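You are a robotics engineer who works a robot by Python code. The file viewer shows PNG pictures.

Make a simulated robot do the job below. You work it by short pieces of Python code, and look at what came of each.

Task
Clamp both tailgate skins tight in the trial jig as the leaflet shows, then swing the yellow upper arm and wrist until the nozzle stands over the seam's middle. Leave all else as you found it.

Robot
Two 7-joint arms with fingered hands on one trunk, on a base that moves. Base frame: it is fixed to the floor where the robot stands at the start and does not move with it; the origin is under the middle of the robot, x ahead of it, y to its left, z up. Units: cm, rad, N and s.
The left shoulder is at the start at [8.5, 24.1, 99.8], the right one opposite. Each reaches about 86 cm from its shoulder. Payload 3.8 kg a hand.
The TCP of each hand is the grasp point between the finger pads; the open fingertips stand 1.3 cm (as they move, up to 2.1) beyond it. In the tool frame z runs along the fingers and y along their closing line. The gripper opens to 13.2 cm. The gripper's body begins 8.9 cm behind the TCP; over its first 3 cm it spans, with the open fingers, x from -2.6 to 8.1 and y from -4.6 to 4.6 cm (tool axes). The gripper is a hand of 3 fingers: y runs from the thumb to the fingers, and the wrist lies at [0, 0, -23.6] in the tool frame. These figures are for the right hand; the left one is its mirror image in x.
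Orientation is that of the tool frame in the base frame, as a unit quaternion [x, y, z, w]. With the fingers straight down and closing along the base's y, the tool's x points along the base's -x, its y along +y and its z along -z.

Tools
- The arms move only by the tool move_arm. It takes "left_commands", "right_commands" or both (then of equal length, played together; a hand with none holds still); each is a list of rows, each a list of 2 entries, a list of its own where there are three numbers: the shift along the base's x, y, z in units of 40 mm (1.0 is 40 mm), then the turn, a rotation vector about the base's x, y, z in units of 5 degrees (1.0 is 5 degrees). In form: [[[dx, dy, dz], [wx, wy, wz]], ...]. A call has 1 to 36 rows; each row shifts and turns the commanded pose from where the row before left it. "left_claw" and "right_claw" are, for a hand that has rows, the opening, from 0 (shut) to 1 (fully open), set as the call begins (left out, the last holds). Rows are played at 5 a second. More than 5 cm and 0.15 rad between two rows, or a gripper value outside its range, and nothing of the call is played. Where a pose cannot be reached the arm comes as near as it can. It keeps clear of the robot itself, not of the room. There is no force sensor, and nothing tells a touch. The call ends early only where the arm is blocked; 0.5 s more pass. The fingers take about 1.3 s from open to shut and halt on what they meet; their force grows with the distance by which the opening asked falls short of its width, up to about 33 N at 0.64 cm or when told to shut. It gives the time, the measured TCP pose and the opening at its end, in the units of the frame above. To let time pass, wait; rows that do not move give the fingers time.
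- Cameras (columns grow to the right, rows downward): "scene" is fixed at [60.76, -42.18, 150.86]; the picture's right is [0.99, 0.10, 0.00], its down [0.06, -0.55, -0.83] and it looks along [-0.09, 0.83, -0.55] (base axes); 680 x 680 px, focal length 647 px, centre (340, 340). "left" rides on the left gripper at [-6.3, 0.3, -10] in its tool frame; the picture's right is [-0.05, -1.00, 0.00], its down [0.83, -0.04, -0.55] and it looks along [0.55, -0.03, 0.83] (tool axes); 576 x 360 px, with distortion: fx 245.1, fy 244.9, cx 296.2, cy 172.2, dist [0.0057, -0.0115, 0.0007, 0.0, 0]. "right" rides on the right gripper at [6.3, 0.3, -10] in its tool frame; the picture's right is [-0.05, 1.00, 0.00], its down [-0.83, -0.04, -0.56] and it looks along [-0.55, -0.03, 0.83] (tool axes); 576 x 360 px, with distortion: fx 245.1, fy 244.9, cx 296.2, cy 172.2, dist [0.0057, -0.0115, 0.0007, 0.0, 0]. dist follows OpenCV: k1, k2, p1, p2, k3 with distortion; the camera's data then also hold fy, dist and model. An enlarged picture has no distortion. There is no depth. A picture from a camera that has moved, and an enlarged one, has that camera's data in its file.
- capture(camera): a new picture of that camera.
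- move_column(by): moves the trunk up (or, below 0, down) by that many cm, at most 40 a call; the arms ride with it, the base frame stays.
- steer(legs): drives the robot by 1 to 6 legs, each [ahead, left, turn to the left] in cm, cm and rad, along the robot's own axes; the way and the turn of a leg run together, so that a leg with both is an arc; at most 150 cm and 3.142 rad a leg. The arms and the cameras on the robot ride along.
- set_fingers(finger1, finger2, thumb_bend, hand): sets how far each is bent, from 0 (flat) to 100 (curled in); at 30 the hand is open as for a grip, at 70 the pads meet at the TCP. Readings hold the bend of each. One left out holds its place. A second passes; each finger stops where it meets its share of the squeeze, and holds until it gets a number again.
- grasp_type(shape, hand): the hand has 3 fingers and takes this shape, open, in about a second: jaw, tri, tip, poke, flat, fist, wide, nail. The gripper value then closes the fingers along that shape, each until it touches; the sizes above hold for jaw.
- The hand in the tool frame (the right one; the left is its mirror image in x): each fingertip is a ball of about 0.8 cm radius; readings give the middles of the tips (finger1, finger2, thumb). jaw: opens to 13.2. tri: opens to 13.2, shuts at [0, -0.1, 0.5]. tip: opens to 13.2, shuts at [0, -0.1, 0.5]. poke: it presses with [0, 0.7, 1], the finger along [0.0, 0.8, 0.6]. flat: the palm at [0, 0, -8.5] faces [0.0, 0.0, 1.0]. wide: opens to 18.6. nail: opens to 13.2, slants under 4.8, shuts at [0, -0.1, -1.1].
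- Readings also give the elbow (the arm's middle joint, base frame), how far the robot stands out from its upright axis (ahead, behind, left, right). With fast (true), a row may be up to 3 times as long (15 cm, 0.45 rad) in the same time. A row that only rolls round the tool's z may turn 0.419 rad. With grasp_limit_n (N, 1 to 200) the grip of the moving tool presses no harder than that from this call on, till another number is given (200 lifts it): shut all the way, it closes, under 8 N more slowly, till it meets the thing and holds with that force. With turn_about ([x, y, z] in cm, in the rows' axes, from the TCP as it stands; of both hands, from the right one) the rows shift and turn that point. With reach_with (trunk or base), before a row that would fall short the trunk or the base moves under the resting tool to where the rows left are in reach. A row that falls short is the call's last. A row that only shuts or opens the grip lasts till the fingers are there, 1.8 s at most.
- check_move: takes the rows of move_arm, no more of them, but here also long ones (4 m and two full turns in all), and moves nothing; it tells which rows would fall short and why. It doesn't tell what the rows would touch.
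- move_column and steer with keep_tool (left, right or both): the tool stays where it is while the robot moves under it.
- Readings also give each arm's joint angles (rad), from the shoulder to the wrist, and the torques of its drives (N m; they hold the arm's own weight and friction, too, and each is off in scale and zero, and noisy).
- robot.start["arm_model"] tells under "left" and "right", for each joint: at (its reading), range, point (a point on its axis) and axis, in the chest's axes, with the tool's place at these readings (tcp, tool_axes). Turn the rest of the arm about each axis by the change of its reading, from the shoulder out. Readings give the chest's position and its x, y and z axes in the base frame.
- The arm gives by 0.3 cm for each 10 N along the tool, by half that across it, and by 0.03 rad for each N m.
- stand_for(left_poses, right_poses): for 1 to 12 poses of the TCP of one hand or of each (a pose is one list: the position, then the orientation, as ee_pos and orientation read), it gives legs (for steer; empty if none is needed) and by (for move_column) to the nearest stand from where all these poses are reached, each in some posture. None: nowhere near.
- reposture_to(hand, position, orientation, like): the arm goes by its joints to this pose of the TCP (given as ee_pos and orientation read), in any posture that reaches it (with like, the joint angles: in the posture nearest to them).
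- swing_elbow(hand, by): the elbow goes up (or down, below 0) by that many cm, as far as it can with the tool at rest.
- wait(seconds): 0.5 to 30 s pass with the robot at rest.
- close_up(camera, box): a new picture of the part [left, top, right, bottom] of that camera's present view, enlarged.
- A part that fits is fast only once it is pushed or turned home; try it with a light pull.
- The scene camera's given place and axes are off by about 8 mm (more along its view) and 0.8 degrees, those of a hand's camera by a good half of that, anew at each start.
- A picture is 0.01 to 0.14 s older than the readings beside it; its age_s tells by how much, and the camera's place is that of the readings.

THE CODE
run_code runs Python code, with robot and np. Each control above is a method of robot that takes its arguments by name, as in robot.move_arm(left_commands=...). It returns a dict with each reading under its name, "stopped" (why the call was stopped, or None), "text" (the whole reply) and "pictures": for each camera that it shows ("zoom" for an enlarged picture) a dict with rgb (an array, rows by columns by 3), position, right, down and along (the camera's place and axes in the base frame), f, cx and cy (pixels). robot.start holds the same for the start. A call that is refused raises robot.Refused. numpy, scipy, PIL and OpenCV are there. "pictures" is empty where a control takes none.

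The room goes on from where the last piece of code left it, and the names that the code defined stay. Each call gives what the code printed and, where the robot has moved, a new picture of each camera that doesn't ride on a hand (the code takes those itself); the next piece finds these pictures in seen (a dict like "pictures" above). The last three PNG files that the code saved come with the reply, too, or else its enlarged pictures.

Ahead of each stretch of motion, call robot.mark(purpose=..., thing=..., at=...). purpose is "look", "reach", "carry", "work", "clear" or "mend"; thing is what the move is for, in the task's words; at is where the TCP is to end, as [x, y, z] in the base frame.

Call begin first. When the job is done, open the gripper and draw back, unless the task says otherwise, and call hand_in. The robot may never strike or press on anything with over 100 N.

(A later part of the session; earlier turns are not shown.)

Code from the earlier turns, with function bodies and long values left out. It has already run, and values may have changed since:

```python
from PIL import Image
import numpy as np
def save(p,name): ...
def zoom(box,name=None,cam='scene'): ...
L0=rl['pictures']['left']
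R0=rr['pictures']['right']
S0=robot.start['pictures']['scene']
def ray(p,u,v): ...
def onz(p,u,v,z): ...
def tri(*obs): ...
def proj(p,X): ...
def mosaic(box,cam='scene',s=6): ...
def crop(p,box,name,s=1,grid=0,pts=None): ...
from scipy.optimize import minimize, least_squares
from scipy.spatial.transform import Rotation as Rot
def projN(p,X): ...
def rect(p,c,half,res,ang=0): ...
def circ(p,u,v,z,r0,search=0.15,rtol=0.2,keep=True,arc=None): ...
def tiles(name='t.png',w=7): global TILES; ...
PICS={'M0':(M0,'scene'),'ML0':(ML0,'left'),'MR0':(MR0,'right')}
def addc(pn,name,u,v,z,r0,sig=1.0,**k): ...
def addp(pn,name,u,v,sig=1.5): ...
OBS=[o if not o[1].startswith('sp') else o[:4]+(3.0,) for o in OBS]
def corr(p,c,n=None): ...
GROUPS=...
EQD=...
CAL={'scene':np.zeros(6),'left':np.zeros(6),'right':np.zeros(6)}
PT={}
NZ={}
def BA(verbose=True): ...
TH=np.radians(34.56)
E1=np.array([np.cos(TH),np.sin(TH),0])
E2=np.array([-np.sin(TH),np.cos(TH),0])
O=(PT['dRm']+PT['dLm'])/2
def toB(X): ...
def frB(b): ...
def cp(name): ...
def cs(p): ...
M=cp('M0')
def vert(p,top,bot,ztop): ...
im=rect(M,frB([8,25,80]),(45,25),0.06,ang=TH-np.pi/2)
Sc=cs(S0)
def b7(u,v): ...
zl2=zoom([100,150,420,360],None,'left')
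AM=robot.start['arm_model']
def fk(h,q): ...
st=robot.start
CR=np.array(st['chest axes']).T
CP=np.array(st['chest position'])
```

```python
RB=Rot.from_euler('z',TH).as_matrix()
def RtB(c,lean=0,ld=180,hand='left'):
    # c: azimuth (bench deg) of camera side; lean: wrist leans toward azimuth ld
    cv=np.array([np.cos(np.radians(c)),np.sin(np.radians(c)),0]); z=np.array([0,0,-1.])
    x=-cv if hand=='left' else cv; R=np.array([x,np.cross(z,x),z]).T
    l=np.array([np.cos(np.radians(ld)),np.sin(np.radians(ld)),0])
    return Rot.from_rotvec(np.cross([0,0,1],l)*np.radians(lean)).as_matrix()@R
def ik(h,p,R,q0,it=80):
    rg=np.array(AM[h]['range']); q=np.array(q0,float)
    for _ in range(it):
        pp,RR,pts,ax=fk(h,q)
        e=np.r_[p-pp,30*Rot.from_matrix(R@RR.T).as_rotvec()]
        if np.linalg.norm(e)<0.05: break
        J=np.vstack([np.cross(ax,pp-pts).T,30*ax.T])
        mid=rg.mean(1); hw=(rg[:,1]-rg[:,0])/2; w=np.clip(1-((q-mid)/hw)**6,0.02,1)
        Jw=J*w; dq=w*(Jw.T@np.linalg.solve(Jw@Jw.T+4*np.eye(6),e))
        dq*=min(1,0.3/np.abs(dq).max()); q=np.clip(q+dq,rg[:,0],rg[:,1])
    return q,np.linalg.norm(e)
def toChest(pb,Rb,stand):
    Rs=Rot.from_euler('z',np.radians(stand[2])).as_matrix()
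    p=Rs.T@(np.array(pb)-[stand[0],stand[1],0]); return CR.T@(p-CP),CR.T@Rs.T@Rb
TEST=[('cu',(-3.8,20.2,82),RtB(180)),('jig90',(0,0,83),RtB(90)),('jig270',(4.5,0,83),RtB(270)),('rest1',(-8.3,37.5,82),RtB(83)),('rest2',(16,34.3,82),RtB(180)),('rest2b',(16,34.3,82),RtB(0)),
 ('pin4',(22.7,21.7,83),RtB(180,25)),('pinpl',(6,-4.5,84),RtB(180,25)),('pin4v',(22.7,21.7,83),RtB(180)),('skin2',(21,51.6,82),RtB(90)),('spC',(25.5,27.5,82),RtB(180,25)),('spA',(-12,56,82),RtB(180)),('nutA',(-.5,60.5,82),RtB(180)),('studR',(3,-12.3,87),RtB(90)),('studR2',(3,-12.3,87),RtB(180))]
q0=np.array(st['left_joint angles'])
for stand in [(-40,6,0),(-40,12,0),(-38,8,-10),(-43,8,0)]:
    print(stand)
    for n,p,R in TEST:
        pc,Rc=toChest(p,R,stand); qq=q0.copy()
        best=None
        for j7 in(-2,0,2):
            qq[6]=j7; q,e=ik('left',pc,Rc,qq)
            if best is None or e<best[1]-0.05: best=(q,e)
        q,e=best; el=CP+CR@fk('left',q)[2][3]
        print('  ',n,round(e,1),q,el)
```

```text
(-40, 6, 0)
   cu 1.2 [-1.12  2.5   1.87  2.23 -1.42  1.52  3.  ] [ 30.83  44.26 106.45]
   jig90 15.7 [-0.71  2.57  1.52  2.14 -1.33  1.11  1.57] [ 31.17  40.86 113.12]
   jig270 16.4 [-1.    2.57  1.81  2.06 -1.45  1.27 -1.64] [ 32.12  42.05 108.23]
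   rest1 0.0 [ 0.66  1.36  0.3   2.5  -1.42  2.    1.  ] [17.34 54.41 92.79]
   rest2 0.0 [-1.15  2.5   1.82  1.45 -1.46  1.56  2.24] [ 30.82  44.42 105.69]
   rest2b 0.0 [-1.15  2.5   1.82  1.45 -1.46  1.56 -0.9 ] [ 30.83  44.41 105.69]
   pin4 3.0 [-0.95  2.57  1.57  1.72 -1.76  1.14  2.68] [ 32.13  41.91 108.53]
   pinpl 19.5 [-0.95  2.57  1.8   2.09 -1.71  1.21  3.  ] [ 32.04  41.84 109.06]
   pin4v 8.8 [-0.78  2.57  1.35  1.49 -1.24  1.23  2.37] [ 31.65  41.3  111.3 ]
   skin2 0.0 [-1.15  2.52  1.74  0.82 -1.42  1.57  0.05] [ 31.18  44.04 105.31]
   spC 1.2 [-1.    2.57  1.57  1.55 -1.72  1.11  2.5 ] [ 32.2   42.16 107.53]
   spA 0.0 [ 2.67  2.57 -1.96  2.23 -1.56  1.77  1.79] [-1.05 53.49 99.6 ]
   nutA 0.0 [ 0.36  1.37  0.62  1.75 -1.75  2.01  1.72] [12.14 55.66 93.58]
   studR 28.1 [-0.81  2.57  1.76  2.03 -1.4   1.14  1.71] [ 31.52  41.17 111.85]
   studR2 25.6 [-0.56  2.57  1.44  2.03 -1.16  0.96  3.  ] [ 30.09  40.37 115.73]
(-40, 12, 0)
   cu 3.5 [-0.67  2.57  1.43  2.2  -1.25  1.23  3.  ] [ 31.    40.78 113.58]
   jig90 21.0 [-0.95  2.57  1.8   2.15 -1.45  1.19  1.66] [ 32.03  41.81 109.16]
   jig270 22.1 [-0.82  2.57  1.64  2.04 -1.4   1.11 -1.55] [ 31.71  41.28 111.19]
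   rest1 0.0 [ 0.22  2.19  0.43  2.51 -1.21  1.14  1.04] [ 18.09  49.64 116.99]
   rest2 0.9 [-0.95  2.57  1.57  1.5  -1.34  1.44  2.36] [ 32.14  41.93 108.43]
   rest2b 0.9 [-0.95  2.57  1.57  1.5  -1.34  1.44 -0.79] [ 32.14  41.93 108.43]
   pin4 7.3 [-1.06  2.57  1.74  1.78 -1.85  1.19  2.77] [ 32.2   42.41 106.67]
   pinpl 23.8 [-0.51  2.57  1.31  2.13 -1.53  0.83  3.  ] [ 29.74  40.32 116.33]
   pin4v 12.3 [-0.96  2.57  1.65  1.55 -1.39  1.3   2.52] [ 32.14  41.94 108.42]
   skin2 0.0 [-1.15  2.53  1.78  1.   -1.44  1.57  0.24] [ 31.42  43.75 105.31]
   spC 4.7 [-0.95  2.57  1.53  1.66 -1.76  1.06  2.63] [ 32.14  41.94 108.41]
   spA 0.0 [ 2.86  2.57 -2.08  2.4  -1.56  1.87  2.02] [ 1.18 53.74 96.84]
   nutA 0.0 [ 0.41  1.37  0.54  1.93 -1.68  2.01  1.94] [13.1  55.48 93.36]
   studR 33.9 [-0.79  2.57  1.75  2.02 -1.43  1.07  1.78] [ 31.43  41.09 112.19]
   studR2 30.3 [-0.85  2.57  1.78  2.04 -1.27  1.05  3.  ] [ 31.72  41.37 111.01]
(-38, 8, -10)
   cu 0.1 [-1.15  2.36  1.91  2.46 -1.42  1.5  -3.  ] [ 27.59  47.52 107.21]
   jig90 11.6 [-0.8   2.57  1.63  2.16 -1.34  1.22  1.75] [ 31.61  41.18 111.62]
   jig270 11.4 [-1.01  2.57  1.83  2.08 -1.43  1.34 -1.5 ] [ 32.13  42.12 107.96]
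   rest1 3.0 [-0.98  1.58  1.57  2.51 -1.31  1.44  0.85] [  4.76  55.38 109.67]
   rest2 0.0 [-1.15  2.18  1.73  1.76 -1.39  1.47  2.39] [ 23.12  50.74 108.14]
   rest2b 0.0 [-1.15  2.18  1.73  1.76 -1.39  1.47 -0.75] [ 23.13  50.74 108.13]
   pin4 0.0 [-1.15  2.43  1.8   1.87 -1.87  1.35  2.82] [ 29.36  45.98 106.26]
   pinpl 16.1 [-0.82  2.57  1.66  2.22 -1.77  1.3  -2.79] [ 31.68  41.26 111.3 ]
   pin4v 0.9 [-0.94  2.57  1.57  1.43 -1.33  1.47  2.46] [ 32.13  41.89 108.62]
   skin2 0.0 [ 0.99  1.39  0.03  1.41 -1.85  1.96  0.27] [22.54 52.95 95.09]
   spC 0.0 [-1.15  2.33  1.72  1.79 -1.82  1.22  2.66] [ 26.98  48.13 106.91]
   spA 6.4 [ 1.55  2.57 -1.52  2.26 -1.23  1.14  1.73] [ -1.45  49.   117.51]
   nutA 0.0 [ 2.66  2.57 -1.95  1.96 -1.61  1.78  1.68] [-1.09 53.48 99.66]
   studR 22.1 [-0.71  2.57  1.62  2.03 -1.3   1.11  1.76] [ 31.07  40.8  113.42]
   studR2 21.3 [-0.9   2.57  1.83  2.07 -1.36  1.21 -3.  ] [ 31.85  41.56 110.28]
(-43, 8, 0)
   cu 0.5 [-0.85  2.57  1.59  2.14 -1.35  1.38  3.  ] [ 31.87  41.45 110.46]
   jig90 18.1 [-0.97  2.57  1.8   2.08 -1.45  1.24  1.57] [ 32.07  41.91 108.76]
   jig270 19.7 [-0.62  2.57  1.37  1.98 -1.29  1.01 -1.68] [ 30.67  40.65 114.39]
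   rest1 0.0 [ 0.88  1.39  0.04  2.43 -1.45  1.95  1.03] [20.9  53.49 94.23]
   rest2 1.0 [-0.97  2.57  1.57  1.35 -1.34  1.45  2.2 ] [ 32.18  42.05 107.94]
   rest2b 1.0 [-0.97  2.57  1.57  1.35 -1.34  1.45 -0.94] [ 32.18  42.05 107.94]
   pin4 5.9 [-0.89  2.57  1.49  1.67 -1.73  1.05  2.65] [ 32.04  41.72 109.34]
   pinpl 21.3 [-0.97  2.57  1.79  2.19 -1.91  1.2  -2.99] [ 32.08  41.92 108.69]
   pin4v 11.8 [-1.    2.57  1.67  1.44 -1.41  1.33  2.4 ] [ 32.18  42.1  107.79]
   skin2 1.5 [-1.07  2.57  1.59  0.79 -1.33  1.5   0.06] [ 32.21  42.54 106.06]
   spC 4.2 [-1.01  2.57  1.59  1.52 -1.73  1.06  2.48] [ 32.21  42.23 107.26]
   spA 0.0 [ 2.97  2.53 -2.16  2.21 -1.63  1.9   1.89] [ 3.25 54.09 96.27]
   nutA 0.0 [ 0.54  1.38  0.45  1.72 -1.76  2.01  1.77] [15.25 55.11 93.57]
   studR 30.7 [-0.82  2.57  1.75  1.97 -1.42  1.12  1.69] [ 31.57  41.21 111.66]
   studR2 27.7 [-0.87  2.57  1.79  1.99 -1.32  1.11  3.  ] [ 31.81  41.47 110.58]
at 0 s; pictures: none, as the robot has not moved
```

```python
rng=np.random.default_rng(0)
def quat(Rb): return Rot.from_matrix(RB@Rb).as_quat()
def pose7(pb,Rb): return [*map(float,frB(pb)),*map(float,quat(Rb))]
def margin(h,q):
    rg=np.array(AM[h]['range']); return np.minimum(q-rg[:,0],rg[:,1]-q)
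for stand in [(-42,6,0),(-42,-2,0)]:
    print(stand)
    for n,p,R in TEST:
        pc,Rc=toChest(p,R,stand); sols=[]
        for k in range(8):
            qq=np.array([rng.uniform(.8,2.6),rng.uniform(0,1.2),rng.uniform(-.2,1.3),1.5,-1.8,1.7,rng.uniform(-2,2)])
            q,e=ik('left',pc,Rc,qq,50); sols.append((e>0.1,-margin('left',q)[:6].min() if e<=0.1 else e,q))
        sols.sort(key=lambda s:s[:2]); f,m,q=sols[0]; el=CP+CR@fk('left',q)[2][3]
        print('  ',n,f,round(m,2),q,el)
r=robot.stand_for(left_poses=[pose7(p,R) for n,p,R in TEST if n in('cu','jig90','rest1','rest2','pin4','pinpl','skin2','spA','nutA','studR')]); print(r['text'])
```

```text
(-42, 6, 0)
   cu False -0.18 [ 2.74  1.2  -2.1   2.33 -1.26  1.06  3.  ] [ 31.79  39.96 119.47]
   jig90 False -0.44 [ 2.22  0.6  -1.32  1.78 -1.43  1.56  1.67] [ 42.08  23.92 106.43]
   jig270 False -0.09 [ 1.93  0.45 -0.94  1.62 -1.73  1.92 -1.62] [42.04 21.97 96.96]
   rest1 False -0.07 [ 0.72  1.41  0.2   2.44 -1.44  1.94  0.96] [18.17 54.51 94.48]
   rest2 False -0.09 [ 1.58  1.11 -0.61  1.54 -1.78  1.92  2.26] [34.46 44.05 95.99]
   rest2b False -0.06 [ 1.56  1.09 -0.57  1.54 -1.81  1.95 -0.89] [34.57 43.72 95.27]
   pin4 False -0.07 [ 1.49  0.64 -0.35  1.68 -2.48  1.94  2.29] [37.56 33.09 87.11]
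   pinpl False -0.19 [ 2.08  0.39 -1.15  1.76 -2.02  1.82 -2.99] [ 42.06  18.75 100.64]
   pin4v False -0.08 [ 1.84  0.73 -0.73  1.13 -1.94  1.92  2.26] [41.07 31.61 97.39]
   skin2 False -0.12 [ 1.61  1.14 -0.5   0.96 -1.99  1.88  0.06] [34.19 44.68 97.63]
   spC False -0.16 [ 1.45  0.71 -0.27  1.57 -2.47  1.85  2.13] [36.64 35.48 87.13]
   spA False -0.05 [-0.11  1.28  1.01  2.14 -1.58  1.96  1.89] [ 2.91 55.85 94.39]
   nutA False -0.1 [ 0.38  1.46  0.52  1.69 -1.69  1.91  1.72] [13.18 55.9  96.05]
   studR False -0.1 [ 2.15  0.1  -0.93  1.16 -1.78  1.91  1.47] [ 39.35   9.61 101.43]
   studR2 True 0.15 [ 2.08  0.04 -0.79  1.15 -1.94  2.01  3.  ] [38.64  8.44 99.04]
(-42, -2, 0)
   cu False -0.1 [ 1.36  1.27 -0.47  2.36 -1.48  1.91  2.93] [29.3  48.95 95.6 ]
   jig90 False -0.06 [ 1.82  0.67 -0.88  1.98 -1.63  1.95  1.65] [41.24 29.87 95.78]
   jig270 False -0.09 [ 1.85  0.68 -0.9   1.82 -1.66  1.92 -1.65] [41.4  29.77 96.65]
   rest1 False -0.06 [ 0.29  1.4   0.61  2.3  -1.5   1.95  0.62] [11.35 55.91 94.39]
   rest2 False -0.07 [ 1.46  1.19 -0.46  1.46 -1.82  1.94  2.05] [31.83 46.75 95.53]
   rest2b False -0.05 [ 1.45  1.18 -0.44  1.46 -1.84  1.96 -1.09] [31.93 46.58 95.2 ]
   pin4 False -0.08 [ 1.38  0.74 -0.18  1.7  -2.45  1.93  2.13] [35.27 37.22 86.13]
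   pinpl False -0.15 [ 1.98  0.62 -1.1   2.01 -2.    1.85 -3.  ] [42.19 26.53 99.58]
   pin4v False -0.1 [ 1.78  0.89 -0.71  1.17 -1.9   1.91  2.14] [39.29 36.72 97.62]
   skin2 False -0.16 [ 1.71  1.09 -0.32  0.57 -2.29  1.85 -0.29] [35.68 43.07 99.38]
   spC False -0.26 [ 1.39  0.9  -0.24  1.55 -2.32  1.75  2.05] [34.18 41.27 88.84]
   spA False -0.09 [-0.19  1.29  1.07  1.88 -1.65  1.92  1.6 ] [ 1.87 55.91 95.65]
   nutA False -0.05 [ 0.47  1.43  0.53  1.4  -1.84  1.96  1.42] [14.32 55.59 95.19]
   studR False -0.12 [ 2.1   0.37 -1.    1.51 -1.63  1.88  1.57] [ 41.98  18.1  101.61]
   studR2 True 2.27 [ 2.01  0.28 -0.85  1.41 -1.78  2.01  3.  ] [41.44 16.18 98.54]
legs: [[15.0, 0.0, 0.0]]
by: 10.0
at 0 s; pictures: scene
```

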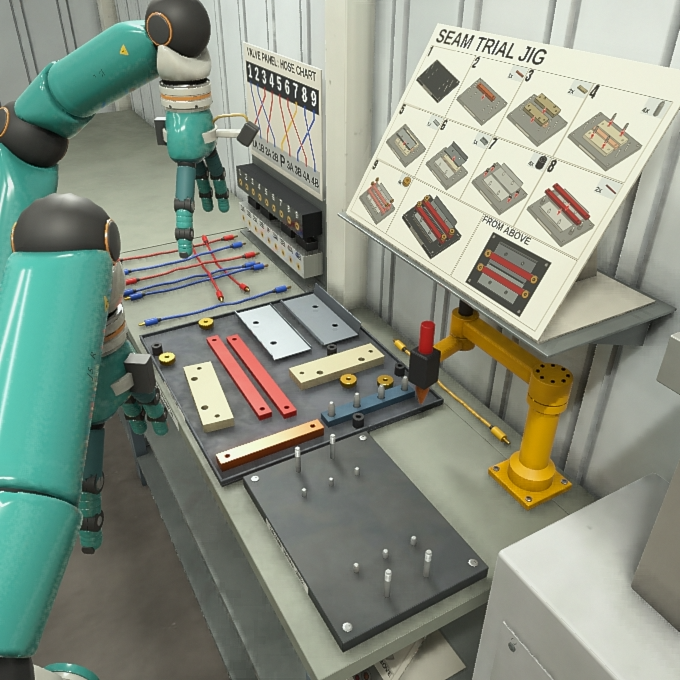

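```python
CR0,CP0=CR.copy(),CP.copy()
CR=Rot.from_euler('y',np.radians(16)).as_matrix(); CP=np.array([3,0,110.])
TEST=[('cu',(-3.8,20.2,82),RtB(0)),('jig90',(0,0,83),RtB(90)),('jig90h',(0,0,90),RtB(90)),('rest1',(-8.3,37.5,82),RtB(83)),('rest2b',(16,34.3,82),RtB(0)),
 ('pin4v',(22.7,21.7,83),RtB(0)),('pinpl',(6,-4.5,84),RtB(0)),('skin2',(21,51.6,82),RtB(90)),('spC',(25.5,27.5,82),RtB(0)),('spA',(-12,56,82),RtB(0)),('nutA',(-.5,60.5,82),RtB(0)),('studR',(3,-12.3,87),RtB(0)),('studLf',(-3,12.3,87),RtB(0))]
for stand in [(-46.9,7.2,-34.56),(-44,5,-25),(-43,2,-15),(-42,0,0)]:
    print(stand)
    for n,p,R in TEST:
        pc,Rc=toChest(p,R,stand); sols=[]
        for k in range(8):
            qq=np.array([rng.uniform(.3,2.),rng.uniform(0,1.4),rng.uniform(-1,.5),1.5,-1.6,1.7,0])
            q,e=ik('left',pc,Rc,qq,40); el=CP+CR@fk('left',q)[2][3]
            sols.append((e>0.1,abs(el[2]-102) if e<=0.1 else e,q,el))
        sols.sort(key=lambda s:s[:2]); f,m,q,el=sols[0]
        print('  ',n,'FAIL %.1f'%m if f else '',q,el)
```

```text
(-46.9, 7.2, -34.56)
   cu  [ 0.05  1.34  0.18  2.48 -1.76  1.71 -0.1 ] [  6.74  55.75 102.02]
   jig90  [ 1.09  1.05 -0.72  2.1  -1.79  1.79  1.77] [ 28.43  46.32 100.65]
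   jig90h  [ 1.19  1.04 -0.59  2.1  -1.65  1.95  1.81] [ 30.04  45.51 102.75]
   rest1  [-0.69  0.87  0.92  2.49 -1.81  1.77  0.65] [-14.83  48.79 100.55]
   rest2b  [ 0.06  1.33  0.35  1.66 -1.8   1.71 -0.94] [  6.79  55.8  102.23]
   pin4v  [ 0.76  1.31 -0.28  1.43 -1.81  1.71 -0.81] [ 19.42  53.09 103.26]
   pinpl  [ 1.25  0.97 -0.79  1.8  -1.79  1.77  0.03] [ 31.79  43.34 102.34]
   skin2  [ 0.11  1.35  0.46  1.02 -1.91  1.69  0.  ] [  7.85  55.92 103.1 ]
   spC  [ 0.69  1.2  -0.02  1.25 -2.02  1.8  -1.07] [ 19.26  52.25 100.02]
   spA  [-0.69  0.53  1.27  2.09 -1.92  1.93 -1.6 ] [-20.    40.98  96.15]
   nutA  [-0.58  0.88  1.15  1.65 -1.93  1.83 -1.65] [-12.75  49.67  99.1 ]
   studR  [ 1.37  0.73 -0.77  1.66 -1.86  1.9   0.1 ] [ 36.06  35.88 101.83]
   studLf  [ 0.67  1.3  -0.2   2.42 -1.61  1.86  0.15] [ 17.99  53.43 102.19]
(-44, 5, -25)
   cu  [ 0.39  1.38 -0.17  2.5  -1.75  1.69 -0.08] [ 12.85  55.1  102.69]
   jig90  [ 1.28  0.93 -0.92  2.09 -1.77  1.74  1.78] [ 32.64  42.13 102.11]
   jig90h  [ 1.32  0.88 -0.72  2.09 -1.66  1.95  1.82] [ 33.8   40.73 102.82]
   rest1  [-0.72  1.12  0.83  2.49 -1.77  1.6   0.7 ] [-10.09  52.99 105.44]
   rest2b  [ 0.37  1.32  0.07  1.68 -1.82  1.74 -0.94] [ 12.54  54.87 101.44]
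   pin4v  [ 0.94  1.13 -0.35  1.44 -1.93  1.81 -0.83] [ 24.71  49.35 100.61]
   pinpl  [ 1.35  0.8  -0.88  1.78 -1.82  1.79  0.03] [ 35.02  38.17 101.92]
   skin2  [ 0.41  1.4   0.09  1.06 -1.83  1.65  0.03] [ 13.    55.33 104.05]
   spC  [ 0.93  1.19 -0.38  1.26 -1.91  1.73 -1.02] [ 23.81  50.42 101.99]
   spA  [-0.69  0.7   1.14  2.1  -1.86  1.85 -1.56] [-17.67  45.24  98.31]
   nutA  [-0.45  1.    1.01  1.66 -1.93  1.83 -1.64] [-8.03 52.16 98.92]
   studR  [ 1.46  0.56 -0.85  1.63 -1.86  1.89  0.1 ] [ 37.89  30.18 101.98]
   studLf  [ 0.93  1.21 -0.47  2.43 -1.62  1.86  0.16] [ 23.55  50.66 102.27]
(-43, 2, -15)
   cu  [ 0.63  1.24 -0.36  2.42 -1.78  1.79 -0.19] [17.87 52.76 99.77]
   jig90  [ 1.32  0.78 -0.94  2.02 -1.81  1.79  1.68] [ 34.9   37.65 100.76]
   jig90h  [ 1.39  0.75 -0.78  2.03 -1.7   1.97  1.72] [ 36.06  36.3  102.45]
   rest1  [-0.32  1.13  0.61  2.41 -1.8   1.81  0.62] [-2.86 54.08 99.38]
   rest2b  [ 0.76  1.31 -0.35  1.58 -1.78  1.68 -0.99] [ 19.55  52.99 103.07]
   pin4v  [ 1.17  1.   -0.58  1.31 -1.93  1.77 -0.91] [ 30.23  44.92 101.73]
   pinpl  [ 1.41  0.65 -0.92  1.71 -1.85  1.81 -0.06] [ 36.98  33.12 101.49]
   skin2  [ 0.86  1.21 -0.09  0.87 -2.1   1.74 -0.11] [ 22.31  51.36 102.16]
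   spC  [ 1.16  1.   -0.51  1.11 -2.    1.74 -1.12] [ 30.04  45.12 101.7 ]
   spA  [-0.74  1.02  0.97  2.01 -1.75  1.63 -1.51] [-12.6   51.42 104.28]
   nutA  [-0.28  1.21  0.75  1.55 -1.85  1.74 -1.64] [ -0.99  55.1  101.41]
   studR  [ 1.5   0.41 -0.88  1.57 -1.9   1.9   0.02] [ 38.49  25.   101.77]
   studLf  [ 1.07  1.09 -0.6   2.36 -1.65  1.9   0.06] [ 27.5   47.45 101.36]
(-42, 0, 0)
   cu  [ 1.05  1.09 -0.76  2.26 -1.79  1.76 -0.29] [ 27.12  47.56 100.79]
   jig90  [ 1.44  0.52 -1.02  1.85 -1.85  1.8   1.52] [ 37.69  28.98 100.56]
   jig90h  [ 1.53  0.52 -0.9   1.85 -1.73  1.93  1.56] [ 38.7   28.06 103.69]
   rest1  [ 0.24  1.31  0.07  2.28 -1.77  1.76  0.62] [ 10.03  55.11 100.67]
   rest2b  [ 1.17  1.   -0.63  1.35 -1.91  1.74 -1.11] [ 30.27  44.81 101.57]
   pin4v  [ 1.42  0.63 -0.67  0.98 -2.09  1.77 -1.1 ] [ 37.28  32.86 102.28]
   pinpl  [ 1.51  0.35 -0.96  1.49 -1.92  1.82 -0.24] [ 38.39  23.13 101.38]
   skin2 FAIL 0.1 [ 1.53  0.87 -0.85  0.19 -1.89  1.52 -0.37] [ 36.24  38.18 108.07]
   spC  [ 1.44  0.55 -0.4   0.68 -2.37  1.74 -1.39] [ 37.91  30.8  102.57]
   spA  [-0.27  1.28  0.6   1.9  -1.76  1.68 -1.49] [  0.22  55.63 102.84]
   nutA  [ 0.35  1.39  0.06  1.41 -1.78  1.66 -1.64] [ 12.08  55.46 103.7 ]
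   studR  [ 1.59  0.13 -0.9   1.36 -1.98  1.9  -0.17] [ 37.54  15.43 102.25]
   studLf  [ 1.3   0.87 -0.82  2.19 -1.7   1.88 -0.08] [ 33.74  40.47 102.06]
at 0 s; pictures: none, as the robot has not moved
```

```python
tgt=frB([-44,2,0]); print(tgt)
robot.mark(purpose='reach',thing='copper backing bar (stand at the bench)',at=[float(v) for v in frB([2.7,21.6,127])])
r=robot.move_column(by=10); print(r['text'])
r=robot.steer(legs=[[float(tgt[0]),float(tgt[1]),float(np.radians(12.6))]]); print(r['text'])
last=r
L1=robot.capture(camera='left')['pictures']['left']; R1=robot.capture(camera='right')['pictures']['right']
save(L1,'a.png'); save(R1,'b.png')
print(L1['position'],R1['position'])
```

```text
[20.32 -2.62  0.  ]
t: 2.4
left_ee_pos: [36.04, 35.7, 127.11]
left_orientation: [-0.001, 1.0, 0.0, 0.0]
left_opening: 13.19
left_shape: jaw
left_bend: [30.0, 30.0, 30.0]
left_fingertips: [[-1.28, 7.43, 0.5], [1.2, 7.39, 0.51], [0.01, -7.42, 0.38]]
left_joint angles: [0.396, 2.503, 0.436, 1.365, -0.663, 1.99, -1.236]
left_joint torques: [6.73, 7.68, 3.51, -4.54, -0.01, 0.24, 0.09]
left_elbow: [10.65, 42.62, 136.72]
right_ee_pos: [37.11, -0.06, 116.73]
right_orientation: [0.002, 1.0, 0.0, 0.0]
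right_opening: 13.18
right_shape: jaw
right_bend: [30.0, 30.0, 30.0]
right_fingertips: [[1.15, 7.4, 0.53], [-1.18, 7.41, 0.47], [0.02, -7.53, 0.34]]
right_joint angles: [2.295, 0.689, -0.911, 1.637, 2.044, -2.009, 0.08]
right_joint torques: [11.6, 2.74, 6.17, -2.47, -0.05, 0.04, -0.01]
right_elbow: [36.78, -26.46, 126.5]
trunk travel left (down, up): [-41.1, 7.1]
robot x, y, heading: [-0.21, -0.46, 0.004]
stands out: [44.8, 28.0, 50.3, 33.2]
chest position: [2.89, 0.02, 111.25]
chest axes: [[0.9248, 0.0, -0.3804], [0.0, 1.0, 0.0], [0.3804, 0.0, 0.9248]]
t: 4.6
left_ee_pos: [48.7, 42.28, 127.19]
left_orientation: [-0.109, 0.994, 0.0, 0.0]
left_opening: 13.19
left_shape: jaw
left_bend: [30.0, 30.0, 30.0]
left_fingertips: [[-1.28, 7.43, 0.5], [1.2, 7.39, 0.51], [0.01, -7.42, 0.38]]
left_joint angles: [0.396, 2.503, 0.436, 1.363, -0.661, 1.991, -1.234]
left_joint torques: [6.39, 7.11, 3.51, -4.28, -0.03, 0.17, 0.1]
left_elbow: [22.46, 43.35, 136.47]
right_ee_pos: [57.39, 7.68, 116.85]
right_orientation: [-0.108, 0.994, -0.001, -0.001]
right_opening: 13.18
right_shape: jaw
right_bend: [30.0, 30.0, 30.0]
right_fingertips: [[1.15, 7.4, 0.53], [-1.18, 7.41, 0.47], [0.02, -7.53, 0.34]]
right_joint angles: [2.297, 0.689, -0.911, 1.637, 2.044, -2.009, 0.08]
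right_joint torques: [11.3, 2.83, 6.2, -2.46, -0.11, 0.08, -0.01]
right_elbow: [62.76, -18.49, 126.5]
trunk travel left (down, up): [-41.0, 7.1]
robot x, y, heading: [21.38, -0.33, 0.217]
stands out: [44.7, 28.0, 50.2, 33.2]
chest position: [24.15, 0.33, 111.02]
chest axes: [[0.9031, 0.2002, -0.38], [-0.2164, 0.9763, 0.0], [0.371, 0.0822, 0.925]]
[ 54.73  43.89 137.16] [ 51.39   6.62 126.92]
at 5 s; pictures: scene, a.png, b.png
```

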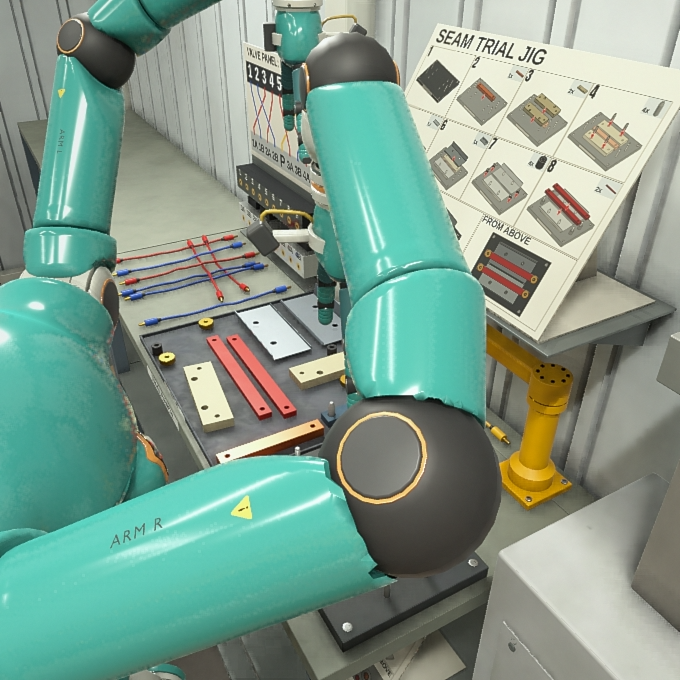

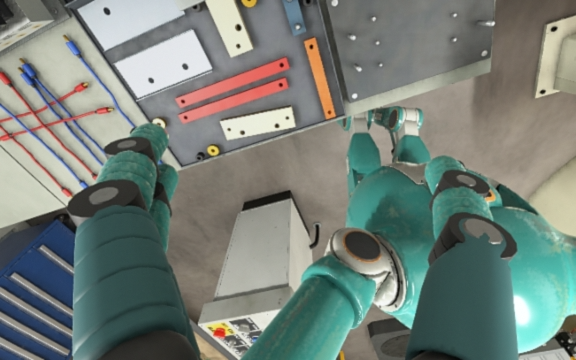

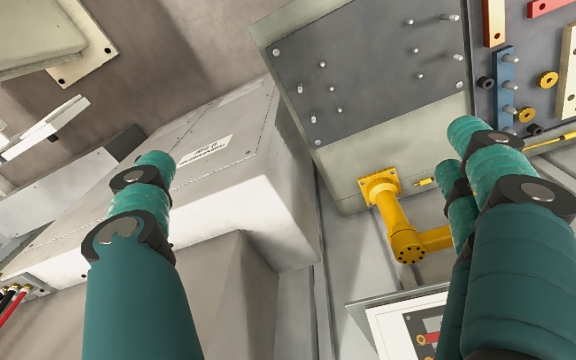

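```python
ML1=mosaic([80,0,510,175],'left',s=4); MR1=mosaic([250,0,576,360],'right',s=4)
PICS['ML1']=(ML1,'left'); PICS['MR1']=(MR1,'right')
for n,f in (('ML1','a.png'),('MR1','b.png')):
    p=cp(n); H,W=p['rgb'].shape[:2]
    crop(p,[0,0,W,H],f,pts=[projN(p,X) for X in PT.values()])
```

```text
at 5 s; pictures: a.png, b.png
```

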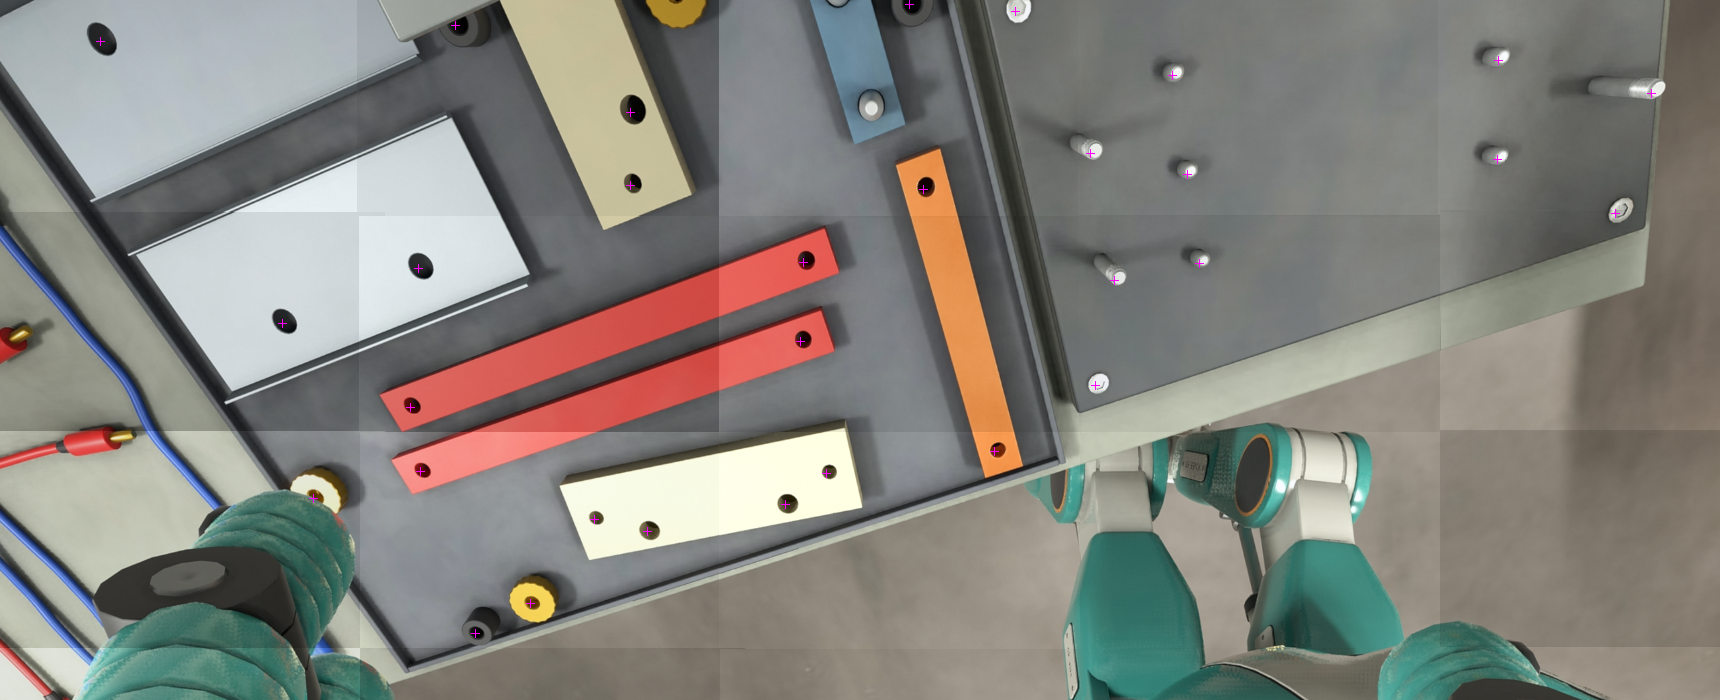

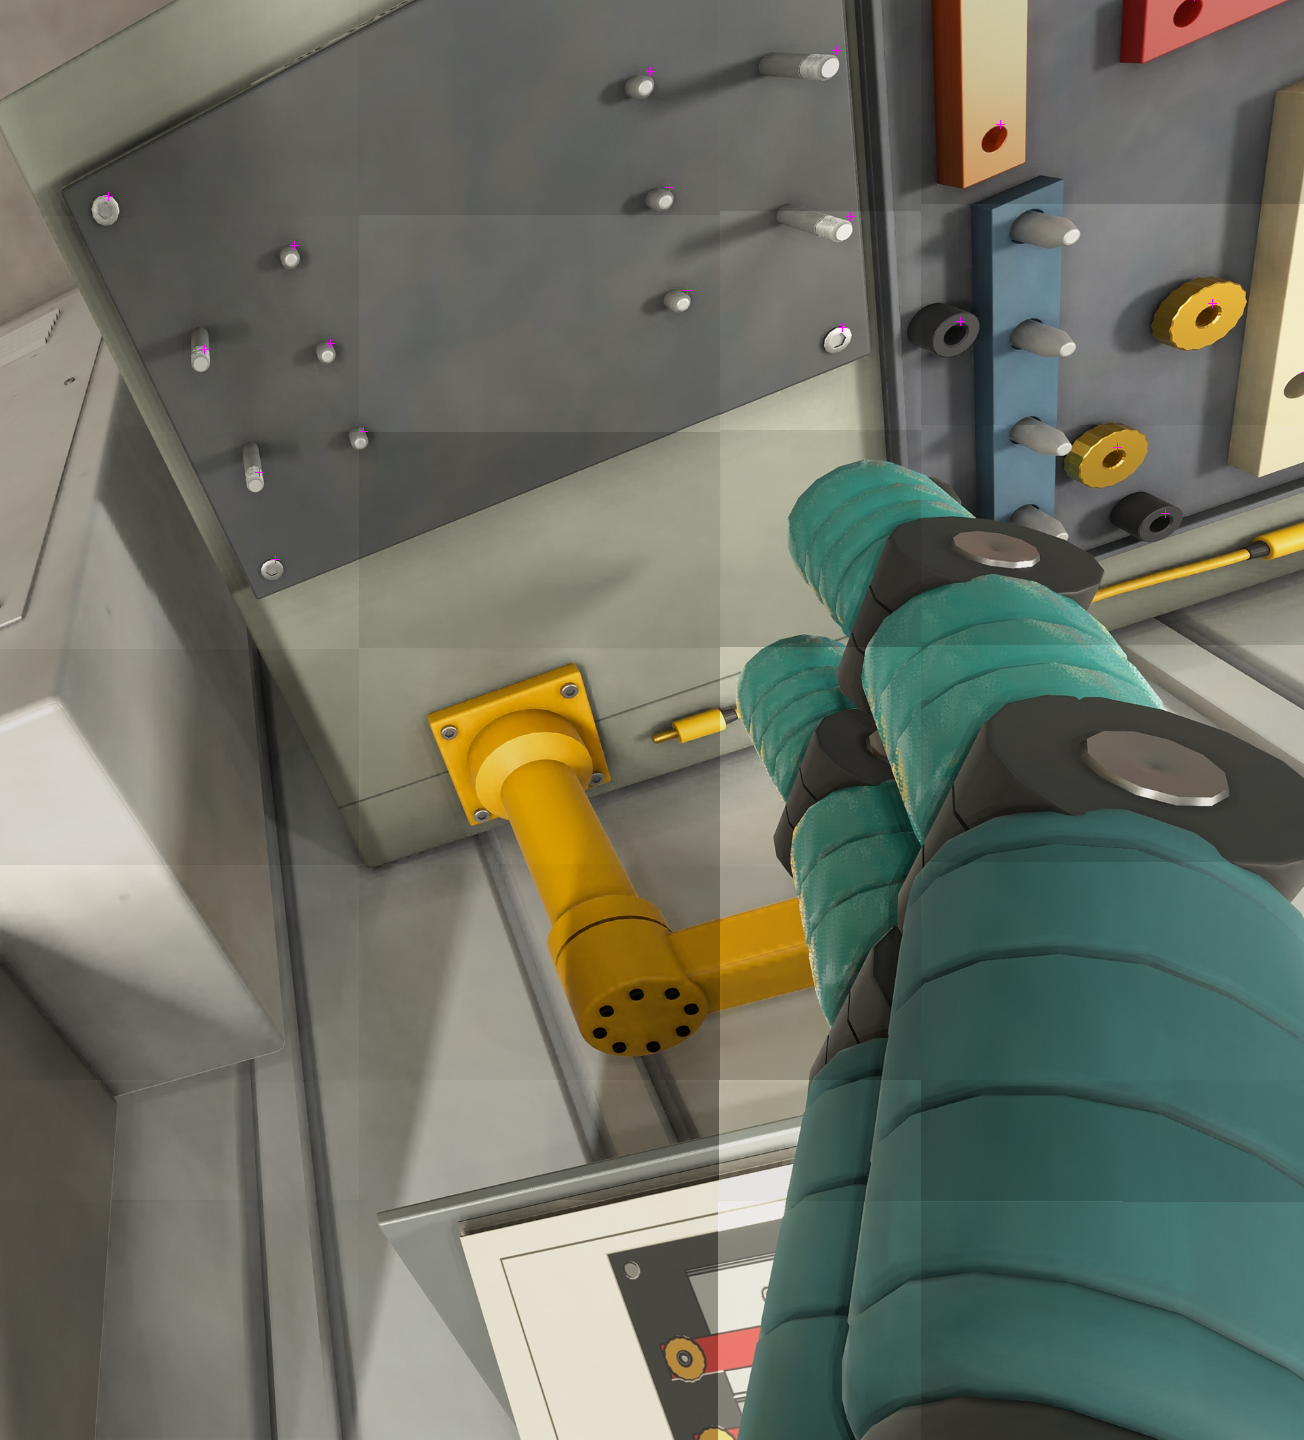

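```python
RAD={'b':lambda n:0.45 if n[2]=='s' else 0.64,'r':lambda n:0.47,'s':lambda n:0.58 if n[1]=='c' else (0.45 if n[1]=='p' else 0.66),'c':lambda n:0.47,'d':lambda n:0.27,'t':lambda n:0.3,'n':lambda n:0.51}
def auto(pn,names,off=(0,0),search=0.2,sig=1.0,rtol=0.08):
    p=cp(pn)
    for n in names:
        uv=projN(p,PT[n])+off
        u,r=circ(p,uv[0],uv[1],PT[n][2],RAD[n[0]](n),search=search,rtol=rtol)
        OBS[:]=[o for o in OBS if not(o[0]==pn and o[1]==n)]
        OBS.append((pn,n,u[0],u[1],sig*(3 if n.startswith('sp') else 1)))
auto('ML1',['s2f','s1f','s1n','b2bn','b2sn','r1f','r2f','r1n','r2n','b1sf','b1bf','b1bn','b1sn','cuN','cuF','scNL','scNR','dLf','dLm','dLb','dRf','dRm','tLf','tLb','tRf','nutB','spA'],off=(2,-2),search=0.15)
auto('MR1',['scNR','scFR','scFL','dRf','dRm','dRb','dLf','dLm','dLb','tLf','tLb','tRf','tRb','cuF','r2n','spD','nutC','nutD','spC'],off=(-6,14),search=0.2)
tiles(w=8)
OBS[:]=[o for o in OBS if not(o[0]=='MR0' and o[1][0]=='t')]
for a in [('nutC',1309,593,80.9,.51),('nutD',1531,598,80.9,.51)]:
    uv,r=circ(M,*a[1:],rtol=0.05,keep=False); OBS[:]=[o for o in OBS if not(o[0]=='M0' and o[1]==a[0])]; OBS.append(('M0',a[0],*uv,1.0))
SN=[0.06,0.0015]
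BA()
for a,b in [('dRm','dLm'),('tRf','tLf'),('b1bf','b1bn'),('dRf','dRb'),('tRf','tRb'),('scNL','scNR'),('scNL','scFL')]: print(a,b,np.linalg.norm(PT[a]-PT[b]), np.degrees(np.arctan2(*(PT[b]-PT[a])[1::-1])))
print(PT['dRm'],PT['dLm'],PT['tRf'])
za=zoom([325,195,385,255],'a.png'); zb=zoom([515,315,575,375],'b.png')
```

```text
M0 rms 0.07 [] [0. 0. 0. 0. 0. 0.]
ML0 rms 0.12 [] [-0.02 -0.01 -0.01 -0.03  0.03  0.02]
MR0 rms 0.16 [] [ 0.06 -0.02  0.02 -0.03 -0.12 -0.02]
ML1 rms 0.11 [] [ 0.02  0.03  0.02  0.04 -0.03 -0.03]
MR1 rms 0.14 [] [-0.06 -0.   -0.02 -0.    0.1   0.02]
scene [0.34 0.18 0.31 0.65 0.87 0.22] +- [0.32 0.28 0.42 0.07 0.15 0.11]
left [-0.39 -0.08 -0.55  0.13 -0.13  0.1 ] +- [0.23 0.23 0.27 0.18 0.14 0.16]
right [-0.16 -0.15  0.06 -0.24 -0.27 -0.1 ] +- [0.25 0.24 0.25 0.14 0.15 0.16]
dRm sd [0.24 0.25 0.32]
dRm dLm 14.930334847920982 124.4028394169627
tRf tLf 24.878400034298984 124.39545773672114
b1bf b1bn 8.958635018140182 -63.02132613414547
dRf dRb 8.96073530517346 34.40077389600713
tRf tRb 5.974619050823033 34.391005825566836
scNL scNR 27.874552520771715 -55.61115446822214
scNL scFL 18.91664362315905 34.39100023696684
[62.37 14.64 81.54] [53.93 26.96 81.54] [62.71  8.84 84.97]
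at 5 s; pictures: t.png, a.png, b.png
```

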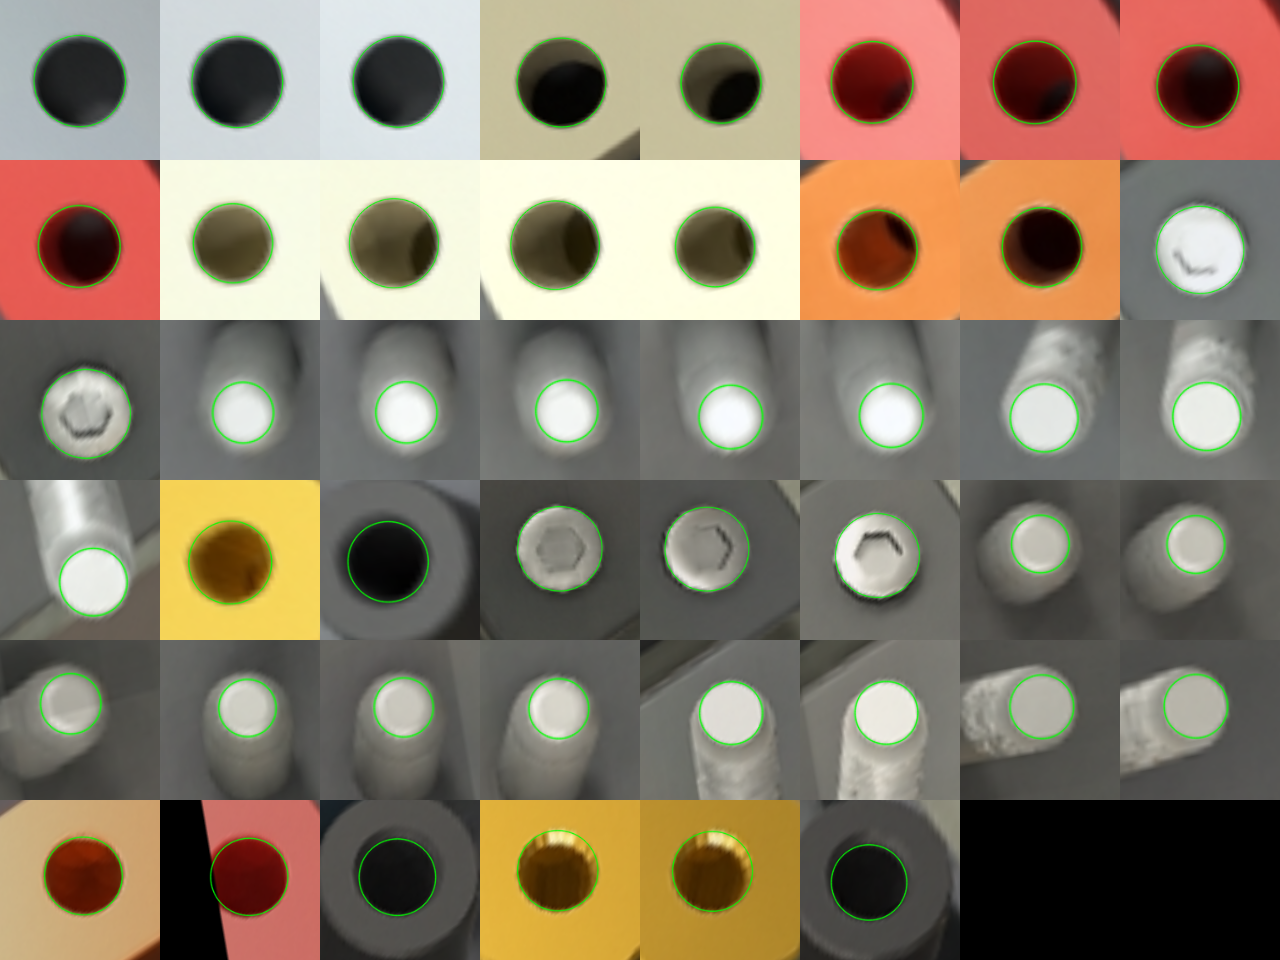

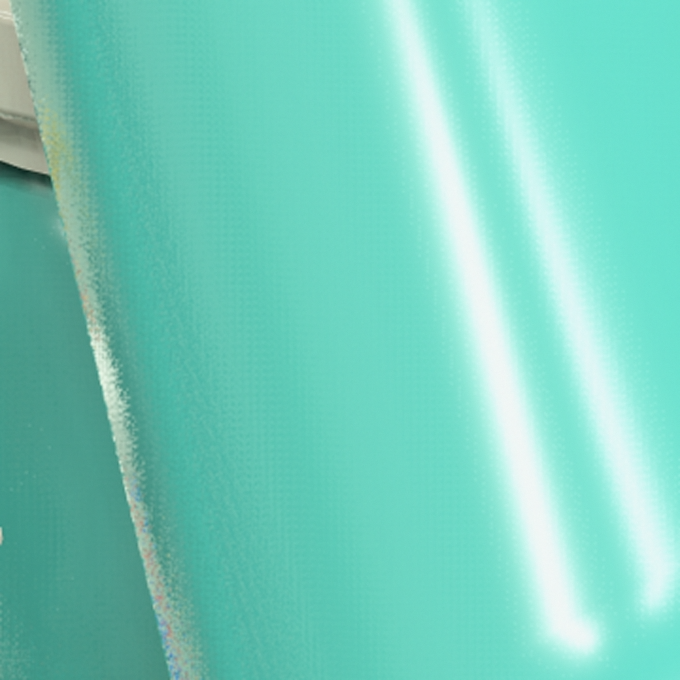

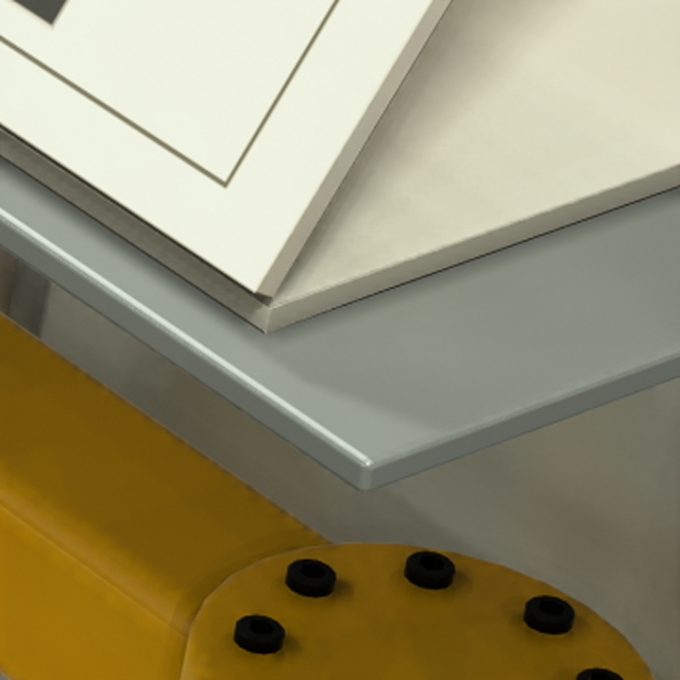

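```python
import inspect
KNOWN=[('dRm','dLm',15.0),('tRf','tLf',25.0),('scNL','scNR',28.0)]
EXTRA=[]
def BA(verbose=True):
    names=sorted({o[1] for o in OBS}); pn=[k for k in PICS if PICS[k][1]!='scene' and any(o[0]==k for o in OBS)]
    for n in names:
        if n not in PT:
            o=[o for o in OBS if o[1]==n]
            PT[n]=onz(cp(o[0][0]),o[0][2],o[0][3],80)
    cams=['scene','left','right']; ix={n:i for i,n in enumerate(names)}
    x0=np.concatenate([CAL[c] for c in cams]+[NZ.get(k,np.zeros(6)) for k in pn]+[PT[n] for n in names])
    by={k:[o for o in OBS if o[0]==k] for k in PICS}; by={k:v for k,v in by.items() if v}
    arr={k:(np.array([ix[o[1]] for o in v]),np.array([o[2:4] for o in v]),np.array([o[4] for o in v])) for k,v in by.items()}
    def unpack(x):
        return {c:x[6*i:6*i+6] for i,c in enumerate(cams)},{k:x[18+6*i:24+6*i] for i,k in enumerate(pn)},x[18+6*len(pn):].reshape(-1,3)
    def res(x,rep=False):
        C,N,P=unpack(x); r=[]
        for k,(I,uv,s) in arr.items():
            e=projN(corr(PICS[k][0],C[PICS[k][1]],N.get(k)),P[I])-uv
            if rep: print(k,'rms',np.sqrt((e**2).mean()).round(2),[(o[1],ee.round(1).tolist()) for o,ee in zip(by[k],e) if np.abs(ee).max()>2.5*o[4]], N.get(k,np.zeros(6))*[1,1,1,57.3,57.3,57.3])
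            r.append((e/s[:,None]).ravel())
        r.append(C['scene']/[.6,.6,1.0,.01,.01,.01])
        for c in cams[1:]: r.append(C[c]/[.3,.3,.4,.006,.006,.006])
        for k in pn: r.append(N[k]/([SN[0]]*3+[SN[1]]*3))
        for g in GROUPS.values():
            z=np.array([P[ix[n],2] for n in g if n in ix])
            if len(z): r.append((z-z.mean())/0.015)
        for (a,b),(c,d) in EQD:
            if all(n in ix for n in (a,b,c,d)): r.append([(np.linalg.norm(P[ix[a]]-P[ix[b]])-np.linalg.norm(P[ix[c]]-P[ix[d]]))/0.02])
        for a,b,d in KNOWN: r.append([(np.linalg.norm(P[ix[a]]-P[ix[b]])-d)/0.04])
        r.append((P[:,2]-80)/50)
        return np.concatenate(r)
    s=least_squares(res,x0,loss='soft_l1',f_scale=2.0,x_scale='jac',max_nfev=40)
    C,N,P=unpack(s.x); CAL.update(C); NZ.update(N)
    for n in names: PT[n]=P[ix[n]]
    if verbose:
        res(s.x,True)
        cov=np.linalg.pinv(s.jac.T@s.jac); sd=np.sqrt(np.diag(cov)); k=np.array([1,1,1,57.3,57.3,57.3])
        for i,c in enumerate(cams): print(c,C[c]*k,'+-',sd[6*i:6*i+6]*k)
        print('dRm',PT['dRm'],'sd',sd[18+6*len(pn)+3*ix['dRm']:][:3],'len',np.linalg.norm(PT['tRf']-PT['tLf']))
    reframe()
def reframe():
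    global TH,E1,E2,O,RB,M
    d=PT['tLf']+PT['tLb']-PT['tRf']-PT['tRb']; TH=np.arctan2(d[1],d[0])-np.pi/2
    E1=np.array([np.cos(TH),np.sin(TH),0]); E2=np.array([-np.sin(TH),np.cos(TH),0])
    O=(PT['dRm']+PT['dLm'])/2; O[2]=0; RB=Rot.from_euler('z',TH).as_matrix(); M=cp('M0')
BA(); print(np.degrees(TH),O)
for n in PT: print(n,toB(PT[n]))
X,e=tri((cs(zb),366,466),(cp('MR1'),381,1222)); print('shelf R top',toB(X),e)
X2,e=tri((cs(zb),364,489),(cp('MR1'),379,1212)); print('shelf R bottom',toB(X2),e)
X,e=tri((cs(S0),338,213.5),(cp('ML1'),400,40)); print('shelf L',toB(X),e)
print('rest corner',vert(M,(441,869),(447,916),PT['b1sf'][2]))
print('red corner',vert(M,(777,817),(779,844),PT['r1f'][2]))
print('stud',vert(M,(1550.5,1747.8),(1541,1890),PT['tRf'][2]))
for a,b in zip([(1209,735),(1362,683),(1510,632)],[(1072,236),(1068,347),(1064,447)]): X,e=tri((M,*a),(cp('MR1'),*b)); print('pin tip',toB(X),e)
X,e=tri((M,*b7(655,392)),(cp('MR1'),645,1020)); print('shoulder top',toB(X),e)
```

```text
M0 rms 0.07 [] [0. 0. 0. 0. 0. 0.]
ML0 rms 0.12 [] [-0.03 -0.01 -0.02 -0.04  0.05  0.02]
MR0 rms 0.13 [] [ 0.04 -0.03  0.01 -0.04 -0.1  -0.02]
ML1 rms 0.12 [] [ 0.03  0.03  0.03  0.06 -0.04 -0.03]
MR1 rms 0.13 [] [-0.05  0.   -0.01  0.01  0.08  0.02]
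scene [ 0.39  0.28 -0.03  0.65  0.88  0.23] +- [0.32 0.27 0.27 0.07 0.15 0.11]
left [-0.42 -0.1  -0.61  0.13 -0.12  0.11] +- [0.24 0.23 0.27 0.18 0.14 0.16]
right [-0.29 -0.15  0.06 -0.23 -0.27 -0.1 ] +- [0.23 0.24 0.26 0.14 0.15 0.16]
dRm [62.47 14.56 81.35] sd [0.22 0.24 0.27] len 24.990601813148015
34.39240549997135 [58.23 20.74  0.  ]
b1bf [-9.32 42.7  80.47]
b1bn [-10.48  33.78  80.47]
b1sf [-7.45 45.48 80.47]
b1sn [-9.38 30.61 80.47]
b2bf [20.74 33.36 80.47]
b2bn [11.74 33.37 80.47]
b2sf [23.74 34.87 80.47]
b2sn [ 8.74 34.87 80.47]
cuF [ 3.59 20.46 80.48]
cuN [-11.4   20.54  80.48]
dLb [ 4.5   7.5  81.35]
dLf [-4.49  7.5  81.35]
dLm [-0.    7.5  81.35]
dRb [ 4.5  -7.5  81.35]
dRf [-4.5  -7.5  81.35]
dRm [ 0.   -7.5  81.35]
nutA [-0.55 61.42 80.28]
nutB [-11.57  52.45  80.28]
nutC [15.52 29.33 80.28]
nutD [21.34 25.83 80.28]
r1f [-1.31 54.37 79.87]
r1n [-1.66 29.39 79.87]
r2f [ 2.36 52.7  79.87]
r2n [ 2.22 27.71 79.87]
s1f [ 8.85 56.97 79.63]
s1n [ 8.85 47.97 79.63]
s2f [23.01 56.96 79.63]
s2n [23.01 47.96 79.63]
scFL [ 9.5  14.   80.35]
scFR [  9.5  -14.    80.35]
scNL [-9.5  14.   80.35]
scNR [ -9.5  -14.    80.35]
spA [-12.24  56.95  80.57]
spB [17.75 39.69 80.57]
spC [25.96 27.92 80.57]
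spD [11.4  18.74 80.57]
tLb [ 2.99 12.49 84.79]
tLf [-3.   12.49 84.79]
tRb [  3.   -12.51  84.79]
tRf [ -3.   -12.51  84.79]
shelf R top [ 14.06 -14.9  112.08] [0.02, 0.02]
shelf R bottom [ 14.08 -14.91 111.8 ] [0.04, 0.04]
shelf L [ 14.04  30.88 112.15] [0.03, 0.03]
rest corner (array([-12.18,  29.52,  80.47]), array([-12.2 ,  29.52,  78.77]))
red corner (array([-2.88, 27.78, 79.87]), array([-2.89, 27.78, 78.88]))
stud (array([ -3.01, -12.5 ,  84.79]), array([ -3.  , -12.51,  80.22]))
pin tip [ 7.95 21.96 82.71] [0.01, 0.01]
pin tip [12.95 22.01 82.64] [0.04, 0.04]
pin tip [17.95 22.   82.65] [0.06, 0.06]
shoulder top [27.95 -5.   98.76] [0.04, 0.04]
at 5 s; pictures: none, as the robot has not moved
```

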